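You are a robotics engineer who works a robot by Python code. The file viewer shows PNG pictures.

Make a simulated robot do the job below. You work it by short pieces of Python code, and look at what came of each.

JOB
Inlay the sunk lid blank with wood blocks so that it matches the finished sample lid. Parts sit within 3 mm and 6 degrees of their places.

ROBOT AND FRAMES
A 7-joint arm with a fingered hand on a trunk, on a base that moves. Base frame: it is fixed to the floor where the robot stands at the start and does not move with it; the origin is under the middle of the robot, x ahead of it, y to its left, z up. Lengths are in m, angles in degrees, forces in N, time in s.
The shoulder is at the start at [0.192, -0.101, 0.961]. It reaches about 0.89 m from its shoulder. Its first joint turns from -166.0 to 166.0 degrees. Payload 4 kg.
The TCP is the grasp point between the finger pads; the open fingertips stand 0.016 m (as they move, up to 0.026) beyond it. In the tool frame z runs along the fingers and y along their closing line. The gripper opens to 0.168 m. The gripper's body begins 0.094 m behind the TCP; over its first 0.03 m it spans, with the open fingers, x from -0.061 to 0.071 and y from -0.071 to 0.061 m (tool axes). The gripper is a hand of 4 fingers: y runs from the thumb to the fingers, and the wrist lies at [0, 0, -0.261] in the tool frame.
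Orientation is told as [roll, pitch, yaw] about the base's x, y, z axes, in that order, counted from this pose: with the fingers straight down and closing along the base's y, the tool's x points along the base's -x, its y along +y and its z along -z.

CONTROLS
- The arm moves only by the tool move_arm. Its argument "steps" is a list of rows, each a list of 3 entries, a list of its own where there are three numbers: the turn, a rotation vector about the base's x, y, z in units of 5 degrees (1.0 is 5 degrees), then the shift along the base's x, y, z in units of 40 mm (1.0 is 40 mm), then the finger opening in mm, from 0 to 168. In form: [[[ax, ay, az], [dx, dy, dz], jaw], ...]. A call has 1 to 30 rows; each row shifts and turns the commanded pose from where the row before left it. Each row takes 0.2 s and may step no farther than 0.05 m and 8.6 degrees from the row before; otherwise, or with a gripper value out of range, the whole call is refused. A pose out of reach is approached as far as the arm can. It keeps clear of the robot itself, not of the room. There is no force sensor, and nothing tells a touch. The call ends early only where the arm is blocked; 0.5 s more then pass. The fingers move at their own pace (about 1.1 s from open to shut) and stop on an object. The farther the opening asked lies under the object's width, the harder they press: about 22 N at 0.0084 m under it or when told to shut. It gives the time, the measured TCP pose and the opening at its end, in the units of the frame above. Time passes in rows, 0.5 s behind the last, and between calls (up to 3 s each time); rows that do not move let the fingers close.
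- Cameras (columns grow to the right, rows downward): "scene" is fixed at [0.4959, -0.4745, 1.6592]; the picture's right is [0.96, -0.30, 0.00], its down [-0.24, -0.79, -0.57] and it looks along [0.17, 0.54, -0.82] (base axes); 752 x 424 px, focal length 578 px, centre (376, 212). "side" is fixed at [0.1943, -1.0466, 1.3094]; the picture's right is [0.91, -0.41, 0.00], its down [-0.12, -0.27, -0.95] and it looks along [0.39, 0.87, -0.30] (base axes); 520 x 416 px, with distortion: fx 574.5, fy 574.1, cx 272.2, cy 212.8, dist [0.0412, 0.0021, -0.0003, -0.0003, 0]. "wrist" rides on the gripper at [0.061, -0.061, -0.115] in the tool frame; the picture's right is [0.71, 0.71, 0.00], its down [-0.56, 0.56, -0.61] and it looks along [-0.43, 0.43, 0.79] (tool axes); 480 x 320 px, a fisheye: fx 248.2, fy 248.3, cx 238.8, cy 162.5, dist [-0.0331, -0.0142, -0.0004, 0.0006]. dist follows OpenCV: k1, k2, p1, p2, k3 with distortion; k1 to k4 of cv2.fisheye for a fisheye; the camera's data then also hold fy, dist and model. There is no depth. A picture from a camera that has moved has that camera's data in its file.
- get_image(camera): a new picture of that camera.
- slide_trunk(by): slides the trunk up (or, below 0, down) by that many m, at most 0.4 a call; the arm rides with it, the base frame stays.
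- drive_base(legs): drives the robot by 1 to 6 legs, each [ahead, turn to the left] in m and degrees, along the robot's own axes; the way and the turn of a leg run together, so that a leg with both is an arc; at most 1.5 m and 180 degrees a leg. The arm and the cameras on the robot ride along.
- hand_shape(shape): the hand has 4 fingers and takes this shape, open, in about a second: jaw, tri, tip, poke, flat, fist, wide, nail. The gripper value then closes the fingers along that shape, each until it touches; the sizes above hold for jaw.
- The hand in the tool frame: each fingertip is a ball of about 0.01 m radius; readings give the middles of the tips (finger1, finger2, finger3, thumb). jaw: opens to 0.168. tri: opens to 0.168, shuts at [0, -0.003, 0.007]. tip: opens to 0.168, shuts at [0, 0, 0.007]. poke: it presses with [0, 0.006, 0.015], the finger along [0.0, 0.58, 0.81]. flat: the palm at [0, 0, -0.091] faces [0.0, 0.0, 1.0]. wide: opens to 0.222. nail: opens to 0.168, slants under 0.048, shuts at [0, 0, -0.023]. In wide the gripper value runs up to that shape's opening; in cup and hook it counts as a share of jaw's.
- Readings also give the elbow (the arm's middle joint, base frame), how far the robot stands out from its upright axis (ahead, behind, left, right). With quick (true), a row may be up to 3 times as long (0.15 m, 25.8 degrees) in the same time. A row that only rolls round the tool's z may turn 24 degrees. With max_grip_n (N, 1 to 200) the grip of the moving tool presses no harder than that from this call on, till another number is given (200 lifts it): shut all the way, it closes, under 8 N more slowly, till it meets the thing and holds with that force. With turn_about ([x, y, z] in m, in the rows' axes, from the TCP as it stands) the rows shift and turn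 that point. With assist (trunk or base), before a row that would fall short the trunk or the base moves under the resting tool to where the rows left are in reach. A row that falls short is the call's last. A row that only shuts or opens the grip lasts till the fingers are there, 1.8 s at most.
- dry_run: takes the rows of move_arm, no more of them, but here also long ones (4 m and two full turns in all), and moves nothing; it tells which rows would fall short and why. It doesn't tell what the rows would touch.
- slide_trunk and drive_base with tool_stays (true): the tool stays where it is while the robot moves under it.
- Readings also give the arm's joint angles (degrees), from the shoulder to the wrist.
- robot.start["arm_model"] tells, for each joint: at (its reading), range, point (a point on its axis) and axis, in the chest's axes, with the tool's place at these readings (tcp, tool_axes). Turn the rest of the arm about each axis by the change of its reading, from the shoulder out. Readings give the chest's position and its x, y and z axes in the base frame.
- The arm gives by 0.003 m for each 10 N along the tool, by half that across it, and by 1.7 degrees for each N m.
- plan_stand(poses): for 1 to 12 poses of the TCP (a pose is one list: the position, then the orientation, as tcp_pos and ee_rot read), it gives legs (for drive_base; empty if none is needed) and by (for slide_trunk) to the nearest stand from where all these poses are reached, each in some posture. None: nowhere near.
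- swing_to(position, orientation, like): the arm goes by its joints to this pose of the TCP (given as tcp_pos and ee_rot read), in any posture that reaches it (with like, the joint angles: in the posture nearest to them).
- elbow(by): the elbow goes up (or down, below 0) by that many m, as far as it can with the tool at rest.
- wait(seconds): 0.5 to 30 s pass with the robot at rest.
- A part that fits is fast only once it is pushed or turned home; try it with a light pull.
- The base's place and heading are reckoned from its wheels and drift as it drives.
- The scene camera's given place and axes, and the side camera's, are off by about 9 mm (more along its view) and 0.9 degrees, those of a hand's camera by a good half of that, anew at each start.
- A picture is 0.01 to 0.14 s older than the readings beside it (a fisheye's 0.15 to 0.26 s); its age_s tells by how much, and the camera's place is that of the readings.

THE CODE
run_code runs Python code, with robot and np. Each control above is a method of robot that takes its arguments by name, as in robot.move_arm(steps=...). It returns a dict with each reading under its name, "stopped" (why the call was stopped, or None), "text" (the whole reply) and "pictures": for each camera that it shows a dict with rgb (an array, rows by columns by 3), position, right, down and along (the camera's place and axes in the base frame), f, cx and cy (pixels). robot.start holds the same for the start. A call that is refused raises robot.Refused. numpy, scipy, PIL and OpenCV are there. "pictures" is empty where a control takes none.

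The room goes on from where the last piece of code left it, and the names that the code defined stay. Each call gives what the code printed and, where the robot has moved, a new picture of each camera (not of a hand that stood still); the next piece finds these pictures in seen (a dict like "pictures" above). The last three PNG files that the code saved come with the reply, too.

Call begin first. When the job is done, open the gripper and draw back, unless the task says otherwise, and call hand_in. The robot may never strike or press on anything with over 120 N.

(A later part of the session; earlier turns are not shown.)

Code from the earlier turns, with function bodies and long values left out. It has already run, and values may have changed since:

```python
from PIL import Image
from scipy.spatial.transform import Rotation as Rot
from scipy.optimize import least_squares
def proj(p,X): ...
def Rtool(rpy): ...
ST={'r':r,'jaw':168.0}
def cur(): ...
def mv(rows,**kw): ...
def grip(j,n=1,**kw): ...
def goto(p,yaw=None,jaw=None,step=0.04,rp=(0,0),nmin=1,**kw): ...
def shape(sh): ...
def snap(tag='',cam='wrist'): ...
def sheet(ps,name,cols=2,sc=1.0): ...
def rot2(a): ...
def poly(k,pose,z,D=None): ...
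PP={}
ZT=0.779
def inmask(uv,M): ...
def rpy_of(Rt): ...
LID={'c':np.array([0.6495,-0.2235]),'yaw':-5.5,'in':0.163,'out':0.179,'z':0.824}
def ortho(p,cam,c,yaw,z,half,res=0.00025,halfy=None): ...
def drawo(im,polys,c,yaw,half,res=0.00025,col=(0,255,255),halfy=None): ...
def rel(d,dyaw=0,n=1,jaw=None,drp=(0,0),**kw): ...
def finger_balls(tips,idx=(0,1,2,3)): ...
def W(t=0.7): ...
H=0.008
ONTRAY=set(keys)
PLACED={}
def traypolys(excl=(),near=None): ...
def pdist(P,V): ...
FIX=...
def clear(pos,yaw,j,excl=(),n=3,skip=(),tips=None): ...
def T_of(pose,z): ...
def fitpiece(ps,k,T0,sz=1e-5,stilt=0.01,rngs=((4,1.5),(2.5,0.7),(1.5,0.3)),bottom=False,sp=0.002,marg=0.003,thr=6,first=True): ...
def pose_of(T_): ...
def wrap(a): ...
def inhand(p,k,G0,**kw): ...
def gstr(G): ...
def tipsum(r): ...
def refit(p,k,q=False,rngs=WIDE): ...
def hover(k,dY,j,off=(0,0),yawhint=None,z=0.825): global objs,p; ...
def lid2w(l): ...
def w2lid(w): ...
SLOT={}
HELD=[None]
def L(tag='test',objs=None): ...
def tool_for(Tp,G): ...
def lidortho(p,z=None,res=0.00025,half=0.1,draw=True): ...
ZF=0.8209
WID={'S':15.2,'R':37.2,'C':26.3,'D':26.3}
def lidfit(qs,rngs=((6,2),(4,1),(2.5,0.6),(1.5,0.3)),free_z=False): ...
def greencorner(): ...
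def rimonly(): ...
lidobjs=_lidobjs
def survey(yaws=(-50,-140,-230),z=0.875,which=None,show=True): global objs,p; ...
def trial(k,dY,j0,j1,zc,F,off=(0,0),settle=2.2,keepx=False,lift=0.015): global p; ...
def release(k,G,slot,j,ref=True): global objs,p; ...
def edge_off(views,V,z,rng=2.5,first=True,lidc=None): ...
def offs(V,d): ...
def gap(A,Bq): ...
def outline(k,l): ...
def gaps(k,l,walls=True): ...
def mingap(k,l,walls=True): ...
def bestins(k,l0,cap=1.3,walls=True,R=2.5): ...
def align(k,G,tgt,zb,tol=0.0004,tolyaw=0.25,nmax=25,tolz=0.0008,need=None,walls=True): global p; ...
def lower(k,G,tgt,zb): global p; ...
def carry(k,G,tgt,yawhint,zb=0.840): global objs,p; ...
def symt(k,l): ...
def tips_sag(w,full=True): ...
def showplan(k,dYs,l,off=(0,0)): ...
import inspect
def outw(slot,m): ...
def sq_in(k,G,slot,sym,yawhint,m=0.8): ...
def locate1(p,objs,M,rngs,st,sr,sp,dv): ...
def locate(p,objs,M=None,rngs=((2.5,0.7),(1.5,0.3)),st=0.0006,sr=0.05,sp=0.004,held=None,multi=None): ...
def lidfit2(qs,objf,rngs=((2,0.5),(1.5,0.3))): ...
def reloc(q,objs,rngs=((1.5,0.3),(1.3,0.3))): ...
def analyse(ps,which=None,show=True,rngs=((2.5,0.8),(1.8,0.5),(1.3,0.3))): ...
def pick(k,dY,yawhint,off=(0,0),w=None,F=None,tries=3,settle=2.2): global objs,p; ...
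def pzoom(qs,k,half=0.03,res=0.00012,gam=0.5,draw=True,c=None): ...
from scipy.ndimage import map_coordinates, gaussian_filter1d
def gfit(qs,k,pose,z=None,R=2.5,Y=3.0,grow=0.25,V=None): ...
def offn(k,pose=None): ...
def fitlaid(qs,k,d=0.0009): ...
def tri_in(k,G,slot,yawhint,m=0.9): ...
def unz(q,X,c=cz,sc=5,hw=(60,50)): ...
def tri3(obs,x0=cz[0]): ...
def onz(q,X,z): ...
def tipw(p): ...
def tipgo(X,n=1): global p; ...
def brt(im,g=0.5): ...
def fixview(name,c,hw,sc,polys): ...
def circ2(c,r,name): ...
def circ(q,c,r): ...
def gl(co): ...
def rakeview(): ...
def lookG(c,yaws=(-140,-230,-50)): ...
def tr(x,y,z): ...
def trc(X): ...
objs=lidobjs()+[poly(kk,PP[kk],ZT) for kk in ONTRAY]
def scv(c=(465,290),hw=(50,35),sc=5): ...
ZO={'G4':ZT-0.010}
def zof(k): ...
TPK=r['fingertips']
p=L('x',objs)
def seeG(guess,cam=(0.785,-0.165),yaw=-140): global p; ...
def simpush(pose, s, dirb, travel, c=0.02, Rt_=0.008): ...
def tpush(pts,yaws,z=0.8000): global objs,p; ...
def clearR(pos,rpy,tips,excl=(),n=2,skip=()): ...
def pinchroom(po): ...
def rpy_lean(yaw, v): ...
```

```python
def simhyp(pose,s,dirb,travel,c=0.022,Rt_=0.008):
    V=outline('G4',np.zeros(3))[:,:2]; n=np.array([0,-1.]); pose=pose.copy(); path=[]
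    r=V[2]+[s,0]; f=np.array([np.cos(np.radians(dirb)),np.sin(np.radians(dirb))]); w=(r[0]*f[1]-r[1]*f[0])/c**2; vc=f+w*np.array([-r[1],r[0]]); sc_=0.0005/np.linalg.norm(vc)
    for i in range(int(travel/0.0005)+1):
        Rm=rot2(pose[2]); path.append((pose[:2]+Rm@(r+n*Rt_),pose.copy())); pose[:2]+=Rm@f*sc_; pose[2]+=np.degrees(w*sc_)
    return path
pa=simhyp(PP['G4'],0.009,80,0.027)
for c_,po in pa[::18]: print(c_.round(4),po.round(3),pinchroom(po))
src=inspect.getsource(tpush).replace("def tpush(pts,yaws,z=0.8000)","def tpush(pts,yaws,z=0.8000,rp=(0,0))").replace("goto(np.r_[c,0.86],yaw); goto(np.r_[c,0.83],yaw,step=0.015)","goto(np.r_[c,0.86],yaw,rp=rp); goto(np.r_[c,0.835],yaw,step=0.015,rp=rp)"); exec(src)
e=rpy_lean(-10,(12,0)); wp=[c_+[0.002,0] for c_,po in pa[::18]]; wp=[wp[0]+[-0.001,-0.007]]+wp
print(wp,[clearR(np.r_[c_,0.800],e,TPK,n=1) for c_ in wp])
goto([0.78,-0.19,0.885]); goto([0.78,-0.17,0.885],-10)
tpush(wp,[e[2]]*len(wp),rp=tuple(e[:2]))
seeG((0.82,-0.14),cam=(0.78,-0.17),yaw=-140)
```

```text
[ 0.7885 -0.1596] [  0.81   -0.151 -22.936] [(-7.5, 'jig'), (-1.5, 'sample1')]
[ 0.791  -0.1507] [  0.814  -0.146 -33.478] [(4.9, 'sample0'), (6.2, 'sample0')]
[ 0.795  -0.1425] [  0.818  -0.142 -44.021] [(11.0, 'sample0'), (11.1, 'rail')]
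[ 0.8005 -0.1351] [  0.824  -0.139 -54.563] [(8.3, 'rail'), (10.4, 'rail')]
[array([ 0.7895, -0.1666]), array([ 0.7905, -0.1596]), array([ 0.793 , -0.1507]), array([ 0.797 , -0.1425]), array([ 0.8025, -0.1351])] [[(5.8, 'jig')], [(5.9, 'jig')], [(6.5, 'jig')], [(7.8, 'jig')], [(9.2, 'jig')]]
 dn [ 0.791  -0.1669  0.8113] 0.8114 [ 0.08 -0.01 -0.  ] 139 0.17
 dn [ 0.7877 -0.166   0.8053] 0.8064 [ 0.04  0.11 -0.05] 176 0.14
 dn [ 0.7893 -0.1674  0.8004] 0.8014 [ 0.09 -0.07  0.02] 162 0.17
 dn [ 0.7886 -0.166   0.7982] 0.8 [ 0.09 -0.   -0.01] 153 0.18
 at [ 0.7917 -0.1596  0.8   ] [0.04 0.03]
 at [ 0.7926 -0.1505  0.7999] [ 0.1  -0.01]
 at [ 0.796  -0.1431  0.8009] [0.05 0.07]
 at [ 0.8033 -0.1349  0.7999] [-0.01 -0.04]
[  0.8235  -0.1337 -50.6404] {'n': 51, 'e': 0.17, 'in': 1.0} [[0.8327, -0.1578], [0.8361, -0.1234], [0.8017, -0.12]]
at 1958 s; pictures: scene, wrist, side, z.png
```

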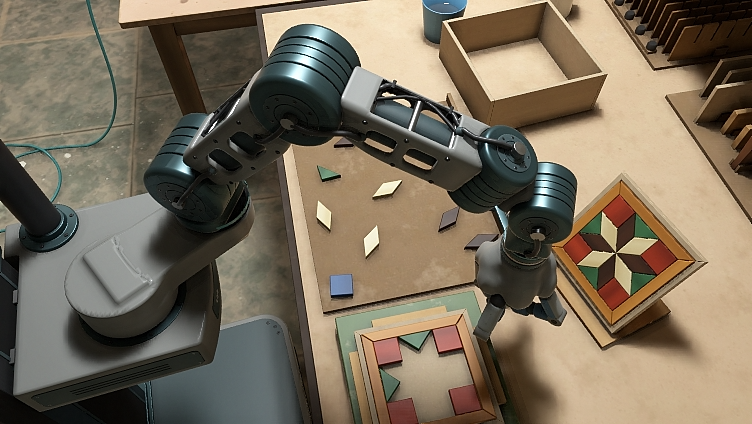

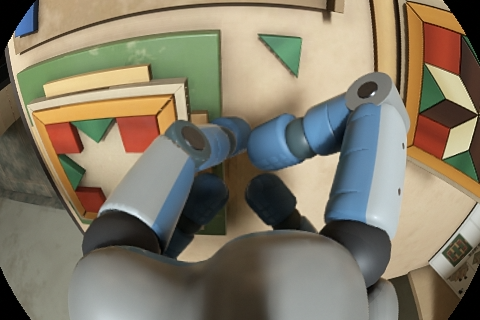

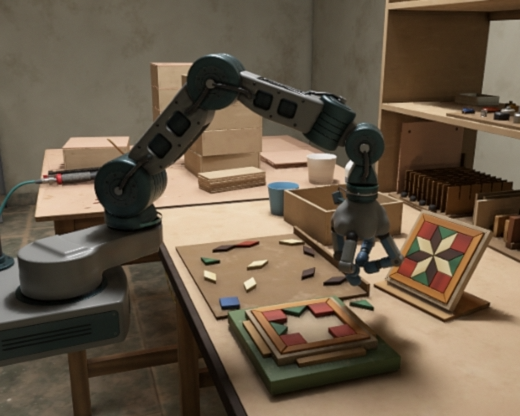

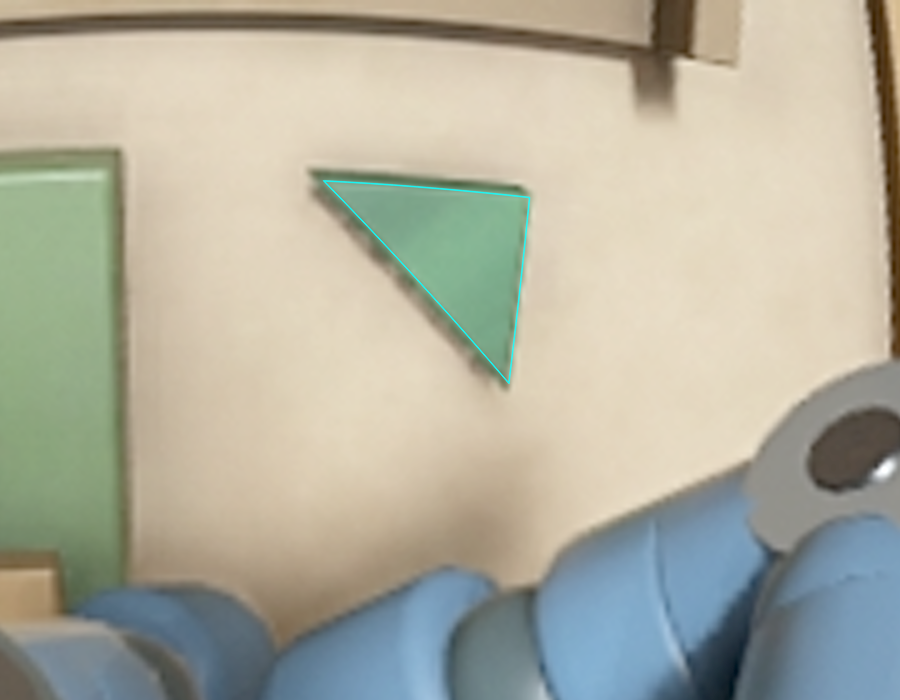

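```python
print(pinchroom(PP['G4'])); showplan('G4',[0],SLOT['g3'],off=(0,0.0041))
def holdtest(k,G0):
    global p
    w0=ST['r']['gripper_width']; rows=[]
    for d in ([1,0],[-1,0],[0,1],[0,-1]): rows+= [[[0,0,0],[d[0]*0.15,d[1]*0.15,0],float(ST['jaw'])]]
    mv(rows); r=W(2.5); p=L('hold',objs); G,info=inhand(p,k,G0); dw=(r['gripper_width']-w0)*1000
    ok=abs(dw)<1.0 and r['gripper_width']>0.002 and np.linalg.norm(G[:3,3]-G0[:3,3])<0.0022 and (k[0]!='G' or r['gripper_width']<0.0095)
    print(' test',gstr(G),info,tipsum(r),'OK' if ok else 'weak'); return ok
def pick(k,dY,yawhint,off=(0,0),w=None,F=None,tries=3,settle=2.2,hov=True):
    global p,objs
    w=w or WID[k[0]]; j0=max(6,w-13); F=F or (200 if k[0]=='S' else 4)
    HELD[0]=None
    if hov: hover(k,dY,w+8,off,yawhint,z=zof(k)+0.025)
    for i in range(tries):
        dYu=dY+360*round((ST['yaw']-PP[k][2]-dY)/360)
        ok,G0=trial(k,dYu,j0,0,0.811,F,off,settle,keepx=(k[0]=='S'),lift=0.012)
        if ok and holdtest(k,G0): return G0
        held=ST['r']['gripper_width']>0.002
        rel([0,0,zof(k)+G0[2,3]+0.0008-p['t'][2]],n=3) if held else None
        W(); grip(w-8,max_grip_n=200); W(); rel([0,0,0.008],n=2)
        grip(w+8,max_grip_n=200); W(); p=L('x',objs); refit(p,k)
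    return None
class Lost(Exception): pass
def carry(k,G,tgt,yawhint,zb=0.840,zt=0.862):
    global p,objs
    ONTRAY.discard(k); ZO.pop(k,None); HELD[0]=(k,G); objs=lidobjs(); w0=ST['r']['gripper_width']
    def chk(r):
        if r['gripper_width']<max(0.001,w0-0.004): raise Lost(tipsum(r))
    t,yaw=tool_for(T_of(tgt,zb+H),G); yaw=yawhint+wrap(yaw-yawhint)
    c,_=cur(); chk(goto(np.r_[c[:2],zt],step=0.008)); chk(goto(np.r_[t[:2],zt],yaw,step=0.016)); goto(t,step=0.008); r=W(); p=L('carry',objs); print(tipsum(r),r['joint angles']); chk(r)
goto([0.76,-0.16,0.885],-50.6); shape('tip'); grip(33.5,max_grip_n=200); r=W(); print(tipsum(r))
```

```text
[(3.1, 'rail'), (5.5, 'rail')]
[0.0, -50.6, -4.8, 32.0, (11.0, 'tray'), 355.2]
w 34.3 r [124.6  26.4 123.9  25.6] z [-14.1   7.3 -13.2   5.9] t 1964.9
at 1965 s; pictures: scene, wrist, side
```

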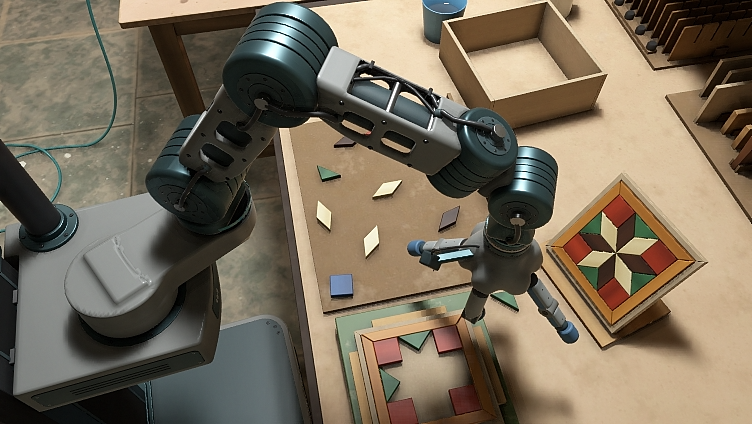

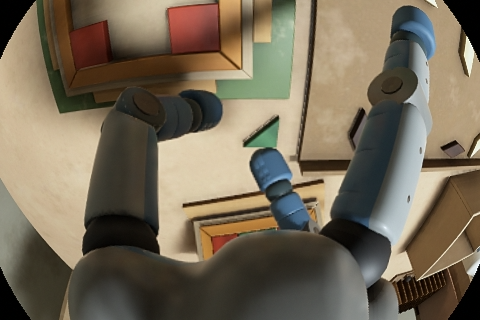

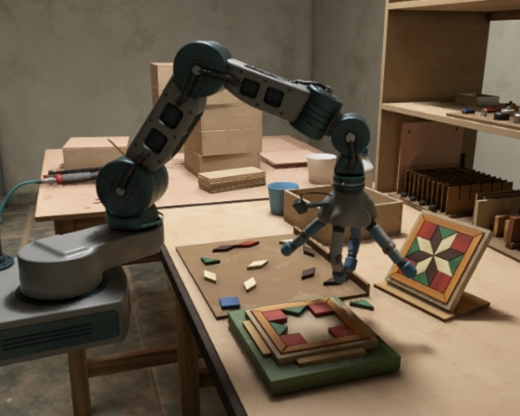

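```python
k='G4'; ZO[k]=0.7904; c=PP[k][:2]+rot2(PP[k][2])@[0,0.0041]
objs=lidobjs()+traypolys([k]); goto(np.r_[c,0.885],-50.6,step=0.02); goto(np.r_[c,0.835],step=0.015); W(); p=L('pick',objs); refit(p,k); print(p['nloc'],p['eloc'])
goto(np.r_[c,0.817],step=0.01); W(); p=L('pick',objs); refit(p,k); print(p['nloc'],p['eloc'],p['t'])
G=pick(k,0,-50.6,off=(0,0.0041),tries=1,hov=False); print(G is not None)
```

```text
G4 moved [0.07 0.55 1.46] {'n': 39, 'e': 0.2, 'in': 0.72}
65 0.22780325994686568
G4 moved [0.28 1.99 0.11] {'n': 39, 'e': 0.18, 'in': 0.72}
39 0.19257294860251425 [ 0.8267 -0.1303  0.8155]
 down [ 0.4 -3.3 13. ] w 12.7 r [123.6  15.6 124.6  14.9] z [-12.3   6.1 -12.1   6. ] t 1979.0
 moved in closing (piece axes) [ 0.47 -1.04] -1.28
 shut [ 0.85 -3.41 14.76] yaw -178.61 tilt [-0.3  0. ] w 5.1 r [107.1  12.4 107.9  13. ] z [ 0.1  6.9 -0.1  7.2] t 1982.0
 lift [ 0.8273 -0.1292  0.8129] [ 1.07 -3.53 14.76] yaw -179.23 tilt [-0.3  0. ] {'n': 19, 'e': 0.06, 'in': 1.0} w 5.0 r [107.1  12.4 107.9  11.6] z [ 0.1  6.9 -0.1  7.4] t 1984.0 HELD
 test [ 1.05 -3.57 14.76] yaw -179.15 tilt [-0.3  0. ] {'n': 19, 'e': 0.11, 'in': 1.0} w 5.0 r [107.1  12.4 107.9  11.6] z [ 0.1  6.9 -0.1  7.4] t 1987.8 OK
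True
at 1988 s; pictures: scene, wrist, side
```

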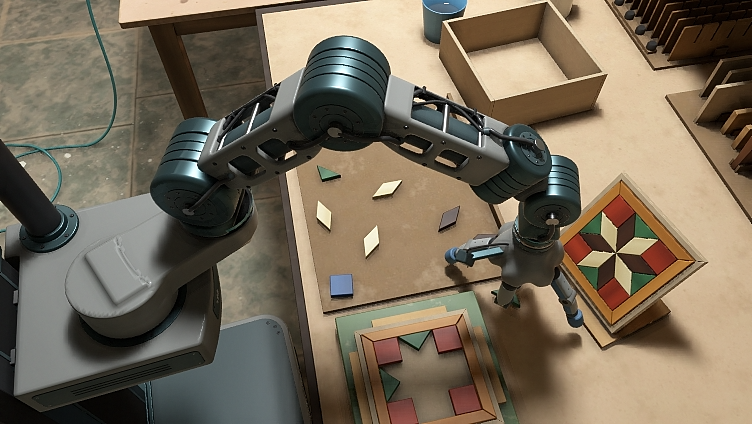

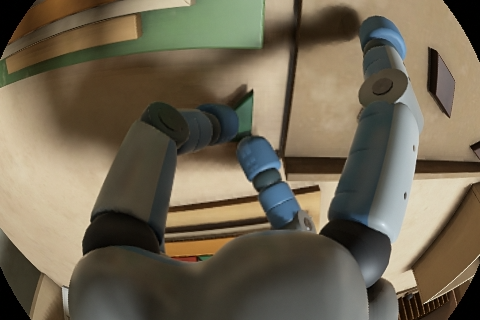

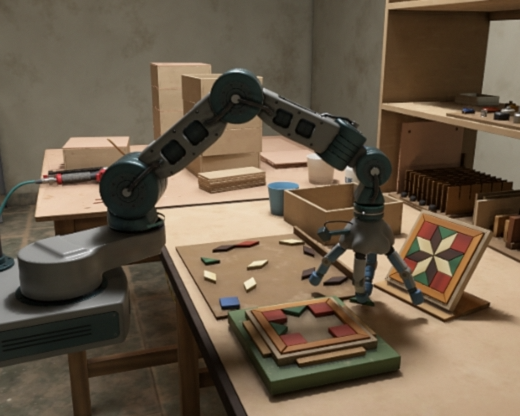

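```python
l=w2lid(PP['R4']); PP['R4']=lid2w(np.r_[SLOT['r2'][:2]+[-0.0007,0.0004],l[2]-((l[2]+45)%90-45)-0.2])
G,fin=tri_in(k,G,'g3',-4.8)
```

```text
{'R2': 1.55, 'R4': 1.64}
w 5.0 r [107.1  12.4 107.9  11.6] z [ 0.1  6.9 -0.1  7.4] t 1994.4 [-11.8, 66.5, 22.0, 105.2, 0.0, 52.7, -140.9]
[ 0.85 -3.41 14.76] yaw -178.61 tilt [-0.3  0. ] | [ 0.75 -3.66 14.76] yaw -178.61 tilt [-0.3  0. ] {'n': 17, 'e': 0.15, 'in': 0.88}
align 15 [ 0.04 -0.17  0.2 ] bottom 0.8304 {'R2': 1.48, 'R4': 1.71} 279 0.34
lower 0.8268 bottom 0.8268 err [ 0.28 -0.49  0.23] seen [1.66 0.87 4.23] {'n': 14, 'e': 0.11, 'in': 0.93} {'S3': 2.68, 'R2': 1.24, 'R4': 1.95}
lower 0.8223 bottom 0.8229 err [ 0.04 -1.7   0.28] seen [ 0.04 -1.92 -0.17] {'n': 18, 'e': 0.27, 'in': 0.78} {'S3': 1.45, 'R2': 1.47, 'R4': 1.73}
align 3 [-0.07  0.31  0.19] bottom 0.8217 {'S3': 0.4, 'R2': 0.81, 'R4': 2.4} 228 0.32
at 2018 s; pictures: scene, wrist, side
```

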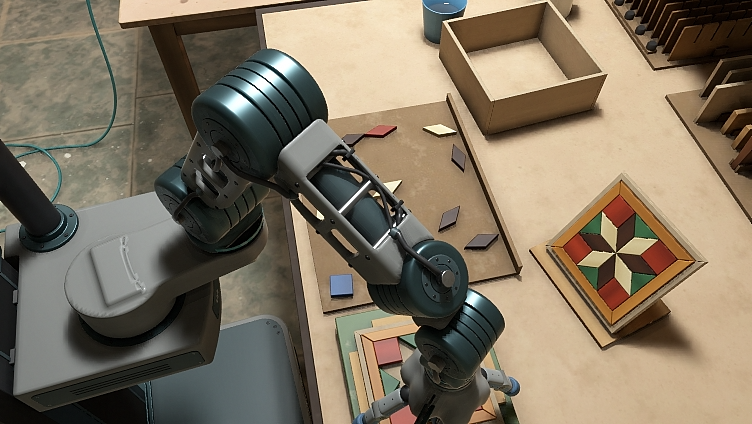

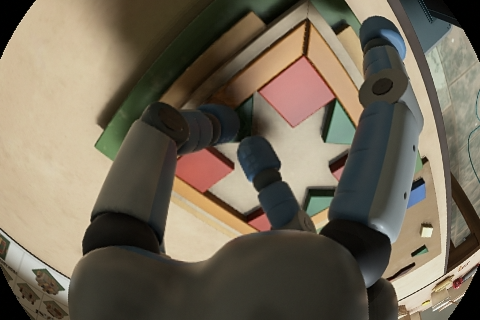

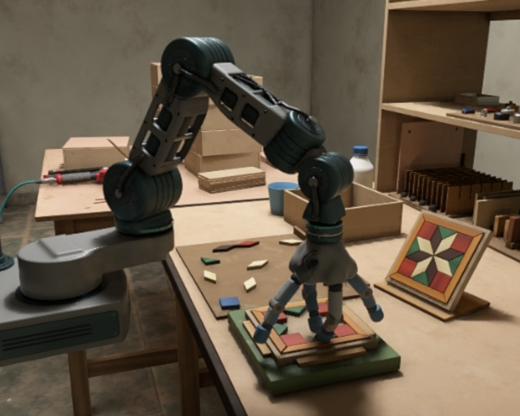

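```python
release(k,G,'g3',15,ref=False); ps=survey()
```

```text
open w 15.2 r [124.   16.9 125.   17.4] z [-12.7   7.2 -11.3   7.3] t 2020.5
lid [ 0.6454 -0.2255] -4.91 from start [-3.9 -3. ] 0.52 [[0.8, 0.2, 1.1], [-0.8, -0.4, 0.7], [-0.1, 0.3, -0.2]]
rim tie [ 0.   -0.01  0.02] [np.float64(0.19), np.float64(0.19), np.float64(0.14)]
S2 s1 off [0.43 0.41] 0.01 dz 0.2 [0.  0.9] {'n': 444, 'e': 0.12, 'in': 0.95}
S1 s0 off [ 0.2  -0.28] 0.0 dz -0.1 [-1.3  0.1] {'n': 461, 'e': 0.15, 'in': 0.97}
S4 s2 off [-0.25  0.76] -0.13 dz 0.0 [ 0.  -0.1] {'n': 432, 'e': 0.12, 'in': 0.96}
R3 r0 off [-0.01  0.23] -0.52 dz -0.2 [1.8 1.2] {'n': 184, 'e': 0.33, 'in': 0.72}
S3 s3 off [ 0.58 -0.34] -0.17 dz -0.4 [-0.   2.4] {'n': 364, 'e': 0.23, 'in': 0.91}
R2 r3 off [-0.29 -1.06] 1.3 dz -0.1 [0.6 2.6] {'n': 179, 'e': 0.21, 'in': 0.82}
R4 r2 off [-1.81 -0.1 ] -0.07 dz 1.4 [0.2 1.2] {'n': 156, 'e': 0.29, 'in': 0.8}
R1 r1 off [-0.65  1.62] 1.04 dz 0.8 [ 1.2 -1.3] {'n': 191, 'e': 0.37, 'in': 0.6}
G2 g1 off [0.3  0.36] 0.15 dz 0.2 [-1.6  1.6] {'n': 148, 'e': 0.15, 'in': 0.95}
G3 g2 off [-1.74  0.86] -0.42 dz -0.1 [ 1.4 -0.9] {'n': 111, 'e': 0.09, 'in': 0.88}
G4 g3 off [-0.8  -1.88] -0.17 dz -0.5 [ 0.2 -0.6] {'n': 88, 'e': 0.1, 'in': 0.93}
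at 2033 s; pictures: scene, wrist, side, s.png
```

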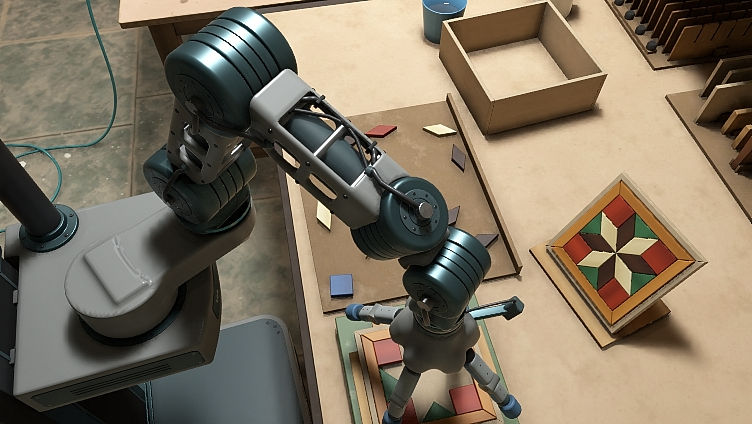

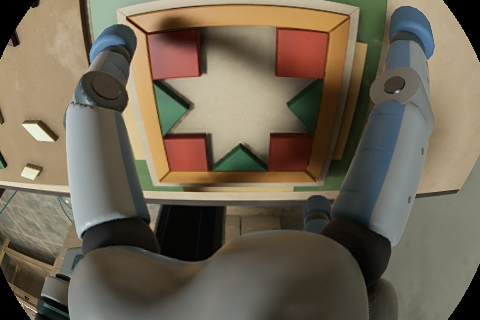

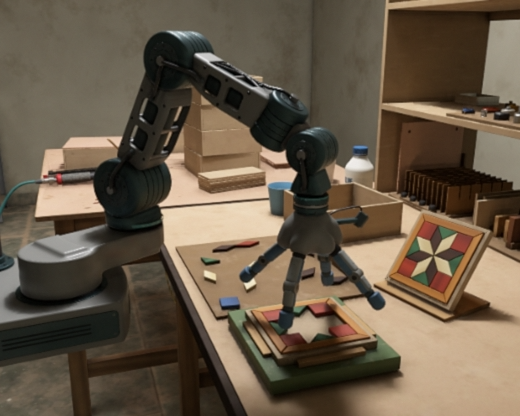

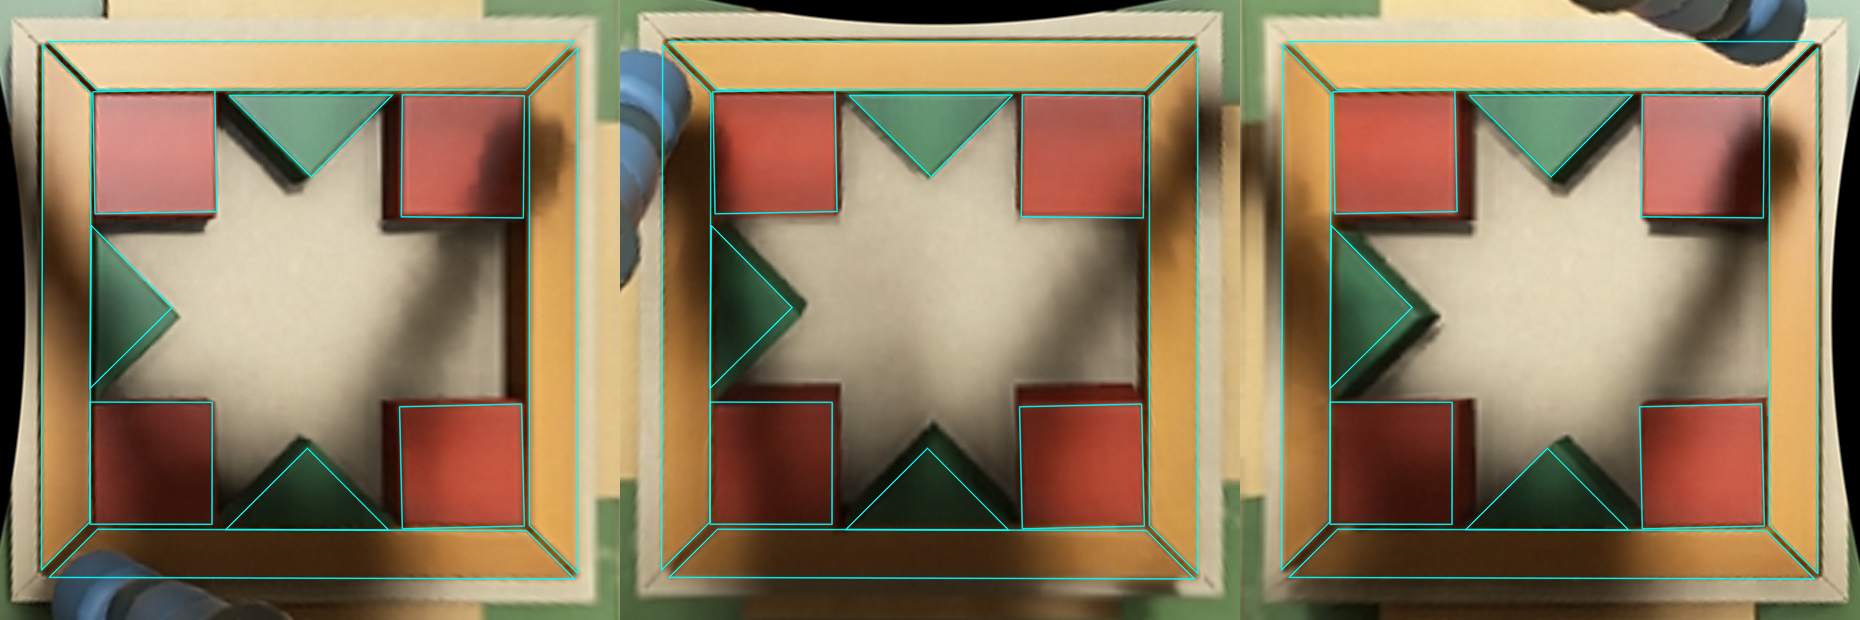

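```python
def feat(rgb,t):
    f=rgb.astype(np.float32)
    if t=='R': return f[...,0]-1.13*f[...,1]
    if t=='G': return f[...,1]-0.92*f[...,0]
    if t=='D': return -f.mean(2)
    return f.mean(2)
def silfit(qs,k,pose=None,rngs=(3.0,1.8,1.4),verbose=False,usebottom=True):
    pose=PP[k].copy() if pose is None else pose.copy(); Vl=outline(k,np.zeros(3))[:,:2]; oth=[poly(kk,PP[kk],0) for kk in PLACED if kk!=k]; info=None
    for rng in rngs:
        ob=[]; ts=np.arange(-rng-1.5,rng+1.51,0.2)
        for qi,q in enumerate(qs):
            fi=q.setdefault('ft'+k[0],feat(q['rgb'],k[0])); Rm=rot2(pose[2])
            for e in range(len(Vl)):
                a,b=Vl[e],Vl[(e+1)%len(Vl)]; Ln=np.linalg.norm(b-a); d=(b-a)/Ln; n=np.array([d[1],-d[0]])
                for s in np.arange(0.005,Ln-0.0049,0.004):
                    xl=a+d*s; xw=pose[:2]+Rm@xl; nw=Rm@n; v=q['C']['position']-np.r_[xw,ZF+H]; tn=v[:2]@nw/v[2]
                    bot=tn>0
                    if bot and (not usebottom): continue
                    z=ZF+0.0004 if bot else ZF+H-0.0004
                    # the floor seen just outside must be free
                    sh=v[:2]/v[2]*H; test=[xw+nw*0.004]+([xw+nw*0.003+sh] if bot else [xw+nw*0.003-sh])
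                    if min(pdist(np.c_[np.array(test),[0,0]],o).min() for o in oth)<0.0005: continue
                    X=np.r_[xw,z]; uv=proj(q['C'],np.array([X,X+np.r_[Rm@d,0]*1e-4,X+np.r_[nw,0]*1e-4])); tg=(uv[1]-uv[0]); tg/=np.linalg.norm(tg); nn=np.array([tg[1],-tg[0]]); nn*=np.sign(nn@(uv[2]-uv[0]))
                    if not inmask(np.array([uv[0],uv[0]+nn*4,uv[0]-nn*4]),q['M']).all(): continue
                    S_=uv[0]+ts[None,:,None]*nn+np.arange(-2.5,2.6,1)[:,None,None]*tg
                    pf=map_coordinates(fi,S_.reshape(-1,2).T[::-1],order=1,mode='nearest').reshape(6,-1).mean(0); g=-gaussian_filter1d(pf,2.0,order=1)*5
                    pk=[i for i in range(2,len(g)-2) if g[i]>=g[i-1] and g[i]>g[i+1] and g[i]>max(1.5,(0.3 if k[0] in 'RG' else 0.6)*g.max()) and abs(ts[i])<=rng]
                    if not pk: continue
                    i=pk[-1] if k[0] in 'RG' else pk[0]; o_=ts[i]+0.2*0.5*(g[i-1]-g[i+1])/(g[i-1]-2*g[i]+g[i+1]); ob.append((qi,e,bot,xl,z,uv[0]+nn*o_,nn))
        if len(ob)<6: return pose,None
        grp=[[o for o in ob if o[0]==qi] for qi in range(len(qs))]; ob=sum(grp,[])
        arr=[(qs[qi],np.array([o[3] for o in g_]),np.array([o[4] for o in g_]),np.array([o[5] for o in g_]),np.array([o[6] for o in g_])) for qi,g_ in enumerate(grp) if g_]
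        def raw(x): return np.concatenate([((proj(q['C'],np.c_[XL@rot2(pose[2]+x[2]).T+pose[:2]+x[:2]/1000,Z])-U_)*N_).sum(1) for q,XL,Z,U_,N_ in arr])
        so=least_squares(lambda x:np.r_[raw(x),x*[0.1,0.1,0.15]],np.zeros(3),loss='soft_l1',f_scale=0.4); r_=raw(so.x); pose=pose+so.x*[0.001,0.001,1]
        info=(len(r_),round(float(np.median(np.abs(r_))),2))
    if verbose:
        keys=sorted({o[:3] for o in ob}); print('   ',[(a,b,'b' if c else 't',round(float(np.median([x for x,o in zip(r_,ob) if o[:3]==(a,b,c)])),2)) for a,b,c in keys])
    return pose,info
for kk in PLACED:
    if kk[0]=='S': continue
    P_,info=silfit(ps,kk,verbose=True); print(kk,offn(kk),'->',offn(kk,P_),info); PP[kk]=P_
sheet([brt(lidortho(q,res=0.0003,half=0.093),0.7) for q in ps[:3]],'s.png',3)
```

```text
[(0, 0, 'b', 0.19), (0, 3, 'b', -0.79), (1, 0, 't', -0.49), (1, 3, 'b', 0.56), (2, 0, 'b', 0.3), (2, 3, 't', -0.05)]
R3 [-0.01  0.23 -0.52] -> [ 0.08  1.29 -0.34] (39, 0.41)
    [(0, 2, 'b', 0.19), (0, 3, 'b', -0.7), (1, 2, 'b', -0.71), (1, 3, 'b', 0.67), (2, 2, 'b', 0.12), (2, 3, 't', 0.01)]
R2 [-0.29 -1.06  1.3 ] -> [ 0.11 -0.88  0.98] (42, 0.38)
    [(0, 0, 't', 0.02), (0, 1, 'b', 0.01), (1, 0, 'b', 0.73), (1, 1, 'b', -0.67), (2, 0, 'b', -0.89), (2, 1, 'b', 0.23)]
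R4 [-1.81 -0.1  -0.07] -> [-0.95 -0.89  0.85] (41, 0.54)
    [(0, 0, 'b', 0.12), (0, 1, 't', -0.16), (1, 0, 't', -0.8), (1, 1, 'b', 0.83), (2, 0, 'b', 0.32), (2, 1, 'b', -0.56)]
R1 [-0.65  1.62  1.04] -> [-0.73  1.54 -0.44] (41, 0.35)
    [(0, 0, 'b', 0.5), (0, 1, 't', -0.01), (1, 0, 't', -0.09), (1, 1, 't', -0.07), (2, 0, 't', 0.02), (2, 1, 'b', 0.34)]
G2 [0.3  0.36 0.15] -> [-0.5  0.8  0.2] (30, 0.09)
    [(0, 1, 't', -0.07), (1, 1, 'b', 0.01), (2, 0, 'b', 0.01), (2, 1, 'b', 0.17)]
G3 [-1.74  0.86 -0.42] -> [-2.69  0.72 -0.92] (28, 0.08)
    [(0, 0, 't', -0.01), (0, 1, 'b', -0.06), (1, 0, 'b', 0.71), (1, 1, 'b', 0.36), (2, 0, 'b', -0.13), (2, 1, 't', -0.05)]
G4 [-0.8  -1.88 -0.17] -> [ 1.28 -0.93 -0.91] (33, 0.16)
at 2033 s; pictures: s.png
```

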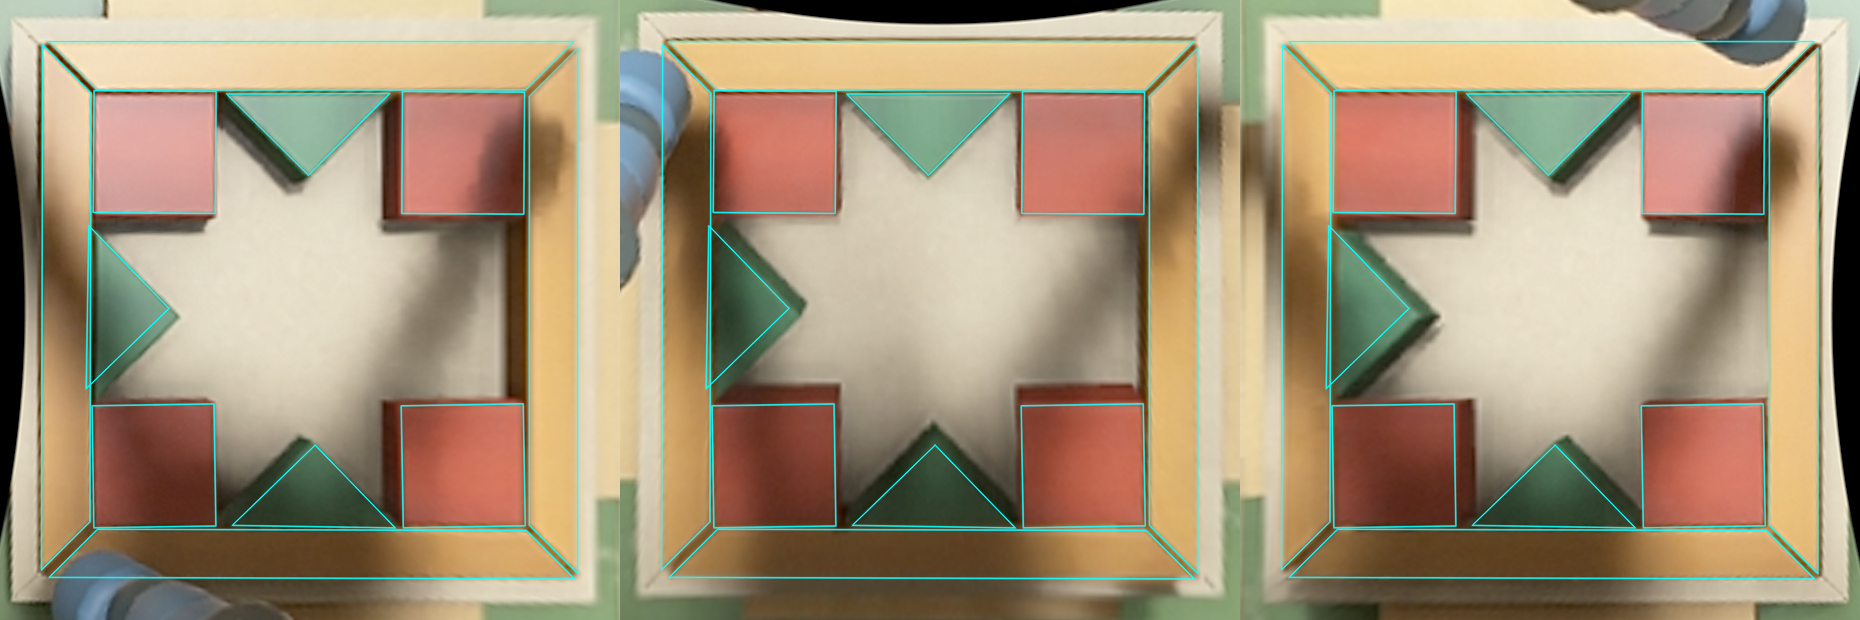

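```python
def freefit(qs,k,pose=None,rngs=(4.5,2.5,1.6),verbose=False,grow=0.0002):
    pose=PP[k].copy() if pose is None else pose.copy(); Vl=offs(poly(k,np.zeros(3),0),grow)[:,:2]; oth=[poly(kk,PP[kk],0) for kk in PLACED if kk!=k]; info=None; p0=pose.copy()
    for rng in rngs:
        ob=[]; ts=np.arange(-rng-1.5,rng+1.51,0.2)
        for qi,q in enumerate(qs):
            if 'lg' not in q: q['lg']=np.log(q['rgb'].astype(np.float32)+12)
            Rm=rot2(pose[2])
            for e in range(len(Vl)):
                a,b=Vl[e],Vl[(e+1)%len(Vl)]; Ln=np.linalg.norm(b-a); d=(b-a)/Ln; n=np.array([d[1],-d[0]])
                for s in np.arange(0.004,Ln-0.0039,0.003):
                    xl=a+d*s; xw=pose[:2]+Rm@xl; nw=Rm@n; v=q['C']['position']-np.r_[xw,ZF+H]; tn=v[:2]@nw/v[2]
                    if 0.03<tn<0.25 or (tn>0 and rng>3): continue
                    if min(pdist(np.r_[xw+nw*0.0045,0][None],o).min() for o in oth)<0.0005: continue
                    X=np.r_[xw,ZF+H-0.0002]; uv=proj(q['C'],np.array([X,X+np.r_[Rm@d,0]*1e-4,X+np.r_[nw,0]*1e-4])); tg=(uv[1]-uv[0]); tg/=np.linalg.norm(tg); nn=np.array([tg[1],-tg[0]]); nn*=np.sign(nn@(uv[2]-uv[0]))
                    if not inmask(np.array([uv[0],uv[0]+nn*4,uv[0]-nn*4]),q['M']).all(): continue
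                    S_=(uv[0]+ts[None,:,None]*nn+np.arange(-2,2.1,1)[:,None,None]*tg).reshape(-1,2).T[::-1]
                    pf=np.stack([map_coordinates(q['rgb'][...,c].astype(np.float32),S_,order=1,mode='nearest').reshape(5,-1).mean(0) for c in range(3)],1)
                    g=np.linalg.norm(gaussian_filter1d(pf,2.0,axis=0,order=1),axis=1)*5; ok=np.abs(ts)<=rng
                    pk=[i for i in range(2,len(g)-2) if g[i]>=g[i-1] and g[i]>g[i+1] and g[i]>max(3,0.45*g[ok].max()) and ok[i]]
                    if not pk: continue
                    i=pk[0]; o_=ts[i]+0.2*0.5*(g[i-1]-g[i+1])/(g[i-1]-2*g[i]+g[i+1]); ob.append((qi,e,tn>0,xl,X[2],uv[0]+nn*o_,nn))
        if len(ob)<6: continue
        grp=[[o for o in ob if o[0]==qi] for qi in range(len(qs))]; ob=sum(grp,[]); wt=np.array([0.6 if o[2] else 1 for o in ob])
        arr=[(qs[qi],np.array([o[3] for o in g_]),np.array([o[4] for o in g_]),np.array([o[5] for o in g_]),np.array([o[6] for o in g_])) for qi,g_ in enumerate(grp) if g_]
        def raw(x): return np.concatenate([((proj(q['C'],np.c_[XL@rot2(pose[2]+x[2]).T+pose[:2]+x[:2]/1000,Z])-U_)*N_).sum(1) for q,XL,Z,U_,N_ in arr])
        so=least_squares(lambda x:np.r_[raw(x)*wt,x*[0.1,0.1,0]+[0,0,0.4*(pose[2]+x[2]-p0[2])]],np.zeros(3),loss='soft_l1',f_scale=0.3); r_=raw(so.x); pose=pose+so.x*[0.001,0.001,1]
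        info=(len(r_),round(float(np.median(np.abs(r_))),2))
    if verbose:
        keys=sorted({o[:3] for o in ob}); print('   ',[(a,b,'f' if c else 't',round(float(np.median([x for x,o in zip(r_,ob) if o[:3]==(a,b,c)])),2)) for a,b,c in keys])
    return pose,info
def nompose(k):
    l=w2lid(PP[k]); l0=SLOT[PLACED[k]].copy(); l0[2]=l[2]-((l[2]-l0[2]+45)%90-45); return lid2w(l0)
for kk in PLACED:
    if kk[0]=='S': continue
    P_,info=freefit(ps,kk,nompose(kk),verbose=True); print(kk,offn(kk,P_),info); PP[kk]=P_
sheet([brt(lidortho(q,res=0.0002,half=0.072),0.6) for q in ps[:3]],'s.png',3)
```

```text
[(0, 3, 'f', 0.09), (1, 0, 't', 0.03), (2, 3, 't', -0.19)]
R3 [ 0.52  1.51 -1.4 ] (30, 0.32)
    [(0, 3, 'f', -0.04), (1, 2, 'f', 0.04), (2, 3, 't', 0.03)]
R2 [ 0.17 -0.46  1.74] (30, 0.15)
    [(0, 0, 't', 0.07), (1, 1, 'f', -0.1), (2, 0, 'f', -0.34)]
R4 [-0.58 -0.71  0.82] (30, 0.26)
    [(0, 1, 't', 0.15), (1, 0, 't', -0.03), (2, 1, 'f', -0.06)]
R1 [-1.08  1.82  0.95] (30, 0.24)
    [(0, 0, 'f', -0.22), (0, 1, 't', -0.24), (1, 0, 't', -0.07), (1, 1, 't', -0.14), (2, 0, 't', 0.19), (2, 1, 'f', 0.65)]
G2 [0.36 0.67 0.97] (60, 0.26)
    [(0, 0, 't', -0.11), (0, 1, 't', 0.01), (1, 0, 't', -0.04), (1, 1, 'f', -0.05), (2, 0, 'f', 0.49), (2, 1, 'f', 0.07)]
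G3 [ 0.68 -1.95 -0.84] (60, 0.1)
    [(0, 0, 't', -0.07), (0, 1, 'f', 0.03), (1, 0, 'f', 0.81), (1, 1, 'f', 0.62), (2, 0, 'f', -0.02), (2, 1, 't', -0.09)]
G4 [ 1.16 -0.3   0.03] (57, 0.22)
at 2033 s; pictures: none, as the robot has not moved
```

```python
k='G1'; showplan(k,[0,180],SLOT['g0'],off=(0,0.0041))
G=pick(k,180,-44.2,off=(0,0.0041),tries=3); print(G is not None)
```

```text
[180.0, -44.2, -94.9, 131.0, (2.8, 'C2'), 85.1]
G1 moved [0.38 0.07 0.59] {'n': 45, 'e': 0.21, 'in': 0.69}
[-65.6, 55.6, 8.8, 134.1, -0.1, 37.2, -35.5]
 down [ 0.1  3.8 13. ] w 11.5 r [123.6  15.4 123.2  15.1] z [-13.9   6.5 -13.1   7.1] t 2048.0
 moved in closing (piece axes) [-0.24  0.26] -0.44
 shut [ 0.16  3.92 14.55] yaw 0.38 tilt [0.  0.1] w 3.6 r [108.4  12.7 110.8  12.4] z [-1.   6.4 -1.8  7.1] t 2051.0
 lift [0.6002 0.1986 0.8232] [ 2.43  0.56 14.55] yaw 0.82 tilt [0.  0.1] {'n': 19, 'e': 0.21, 'in': 0.79} w 0.1 r [118.9   8.1 120.5   6.8] z [-8.   7.6 -9.5  6.3] t 2053.0 no
G1 moved [1.18 2.02 2.43] {'n': 51, 'e': 0.2, 'in': 0.75}
 down [-0.4  4.4 12.7] w 11.6 r [124.4  16.6 124.2  15.4] z [-13.7   6.6 -12.2   7.1] t 2065.9
 moved in closing (piece axes) [0.72 0.92] -1.97
 shut [ 0.64  2.4  14.43] yaw 2.01 tilt [-0.1  0.3] w 5.3 r [107.6  10.8 107.6  14. ] z [-0.6  7.1 -0.5  7.2] t 2068.9
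 lift [0.6014 0.2002 0.8232] [-0.16  2.33 14.43] yaw -0.14 tilt [-0.1  0.3] {'n': 27, 'e': 0.15, 'in': 0.85} w 4.7 r [107.6  10.8 107.6  14.8] z [-0.6  7.1 -0.5  6.9] t 2070.8 HELD
 test [-0.    2.31 14.43] yaw 0.17 tilt [-0.1  0.3] {'n': 26, 'e': 0.15, 'in': 0.85} w 4.7 r [107.6  10.8 107.6  14.8] z [-0.6  7.1 -0.5  6.9] t 2074.4 OK
True
at 2074 s; pictures: scene, wrist, side
```

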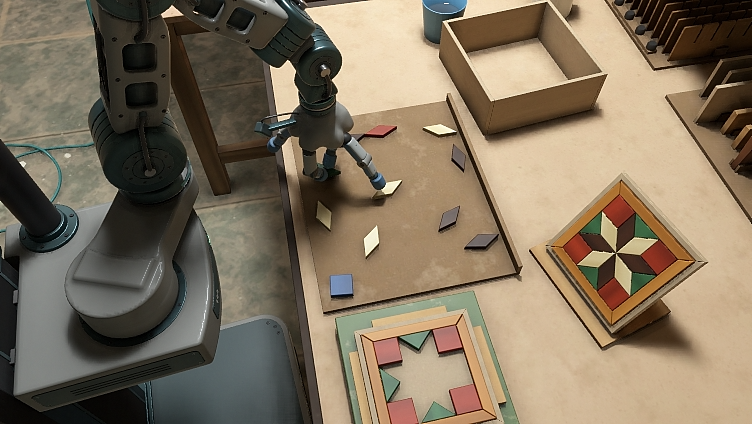

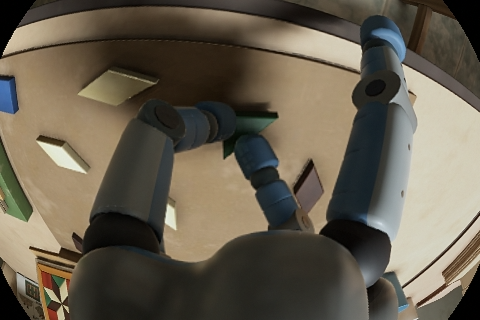

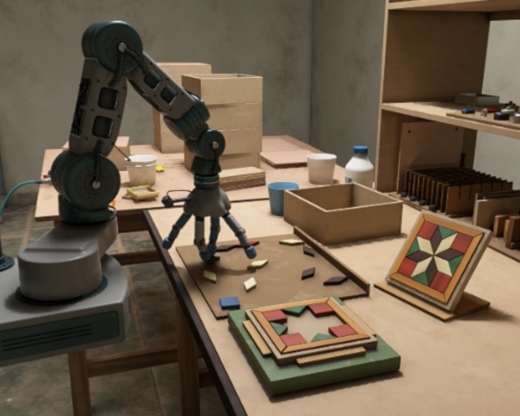

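```python
G,info=inhand(p,k,G); G,fin=tri_in(k,G,'g0',-94.9)
```

```text
{'R3': 2.2, 'R2': 2.24}
w 4.7 r [107.6  10.8 107.6  14.8] z [-0.6  7.1 -0.5  6.9] t 2083.6 [-19.3, 64.4, 25.5, 99.5, 0.4, 55.1, -40.8]
[-0.    2.31 14.43] yaw 0.17 tilt [-0.1  0.3] | [ 1.54  2.28 14.43] yaw 3.28 tilt [-0.1  0.3] {'n': 23, 'e': 0.21, 'in': 0.91}
align 5 [-0.33  0.17  0.1 ] bottom 0.8304 {'R3': 2.02, 'R2': 2.44} 352 0.29
lower 0.8268 bottom 0.8271 err [-0.5  -0.76  0.06] seen [-0.37  0.85 -3.74] {'n': 17, 'e': 0.22, 'in': 0.94} {'R3': 2.97, 'R2': 1.5}
lower 0.8223 bottom 0.8215 err [-1.    0.28  0.04] seen [-0.39  1.27 -0.23] {'n': 19, 'e': 0.17, 'in': 0.84} {'R3': 1.94, 'R2': 2.56}
align 3 [-0.17  0.02  0.2 ] bottom 0.8218 {'S1': 0.1, 'R3': 2.68, 'R2': 1.94} 335 0.29
at 2097 s; pictures: scene, wrist, side
```

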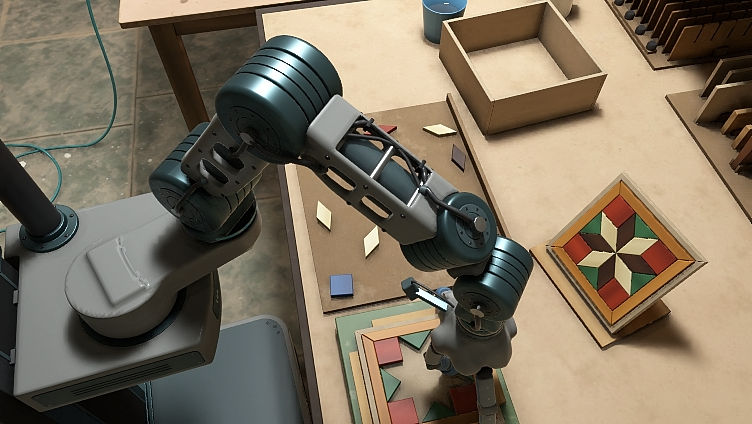

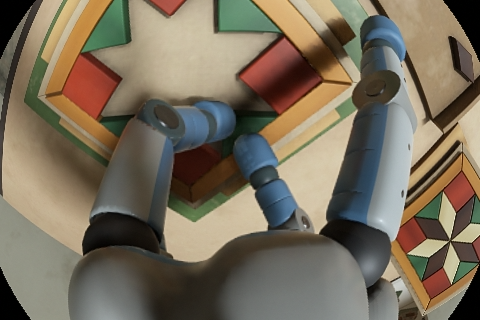

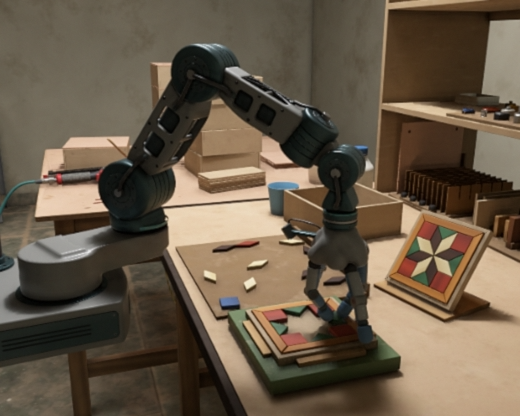

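```python
release(k,G,'g0',15,ref=False)
def frameobjs(): return lidobjs([kk for kk in PLACED if kk[0]!='S'])
def survey2(yaws=(-5,-50,-95,-140,-185,-230,-275),z=0.875,fit=True,show=True):
    global p,objs
    ps=[]; t,_=cur()
    if t[2]<0.868: goto(np.r_[t[:2],0.868])
    if abs(ST['yaw']-yaws[-1])<abs(ST['yaw']-yaws[0]): yaws=yaws[::-1]
    for y in yaws:
        goto(np.r_[LID['c'],z],y,jaw=168,max_grip_n=200); W(); p=snap('survey'); ps.append(p)
    for q in ps: locate(q,frameobjs(),st=0.0015,multi=True)
    lidfit2(ps,frameobjs)
    for q in ps: reloc(q,frameobjs())
    print([round(float(q['eloc']),2) for q in ps])
    for kk in PLACED:
        if kk[0]=='S': Tk,info=fitpiece(ps,kk,T_of(PP[kk],ZF+H),rngs=((1.5,0.3),)); PP[kk]=pose_of(Tk); print(kk,PLACED[kk],offn(kk),info)
    if fit:
        for kk in PLACED:
            if kk[0]!='S': P_,info=freefit(ps,kk,nompose(kk)); PP[kk]=P_ if info else PP[kk]; print(kk,PLACED[kk],offn(kk),info)
    if show: showlid(ps)
    objs=lidobjs(); return ps
def meanlid(ps,res=0.00015,half=0.085,gam=0.6):
    ims=[];ms=[]
    for q in ps:
        im=ortho(q,q['C'],LID['c'],LID['yaw'],ZF+H,half,res).astype(np.float32); m=ortho({'rgb':q['M'].astype(np.uint8)*255},q['C'],LID['c'],LID['yaw'],ZF+H,half,res)>250
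        im[~m]=np.nan; ims.append(im)
    import warnings
    with warnings.catch_warnings():
        warnings.simplefilter('ignore'); me=np.nanmean(ims,0)
    return brt(np.nan_to_num(me).clip(0,255),gam)
def showlid(ps,res=0.00017,half=0.085):
    im=meanlid(ps,res,half); drawo(im,[poly(kk,PP[kk],0) for kk in PLACED],LID['c'],LID['yaw'],half,res); Image.fromarray(np.hstack([im,meanlid(ps,res,half)])).save('s.png')
ps=survey2()
```

```text
open w 14.9 r [123.7  17.1 123.4  16.7] z [-13.3   7.1 -13.5   7.3] t 2099.2
lid [ 0.646  -0.2257] -4.87 from start [-3.3 -3.2] 0.56 [[0.1, -0.4, 0.7], [0.0, 0.4, -0.0], [0.3, 0.8, -0.4], [0.8, -1.4, -0.2], [-0.2, -0.2, 0.9], [0.6, 0.2, 0.7], [-1.6, 0.7, -0.0]]
[0.18, 0.14, 0.15, 0.18, 0.18, 0.16, 0.19]
S2 s1 [ 0.19  0.42 -0.07] {'n': 948, 'e': 0.13, 'in': 0.96}
S1 s0 [ 0.22 -0.12 -0.06] {'n': 966, 'e': 0.11, 'in': 0.94}
S4 s2 [-0.25  0.82 -0.12] {'n': 942, 'e': 0.16, 'in': 0.97}
S3 s3 [ 0.28 -0.32 -0.04] {'n': 763, 'e': 0.27, 'in': 0.88}
R3 r0 [0.62 1.12 0.49] (110, 0.21)
R2 r3 [-0.08 -0.62  0.91] (110, 0.15)
R4 r2 [-1.   -0.74  0.9 ] (110, 0.17)
R1 r1 [-1.62  1.46 -0.15] (110, 0.41)
G2 g1 [0.09 0.56 0.32] (100, 0.3)
G3 g2 [ 0.5  -1.91 -0.78] (99, 0.14)
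G4 g3 [ 0.94 -0.33  0.33] (99, 0.31)
G1 g0 [0.24 0.73 0.29] (99, 0.36)
at 2121 s; pictures: scene, wrist, side, s.png
```

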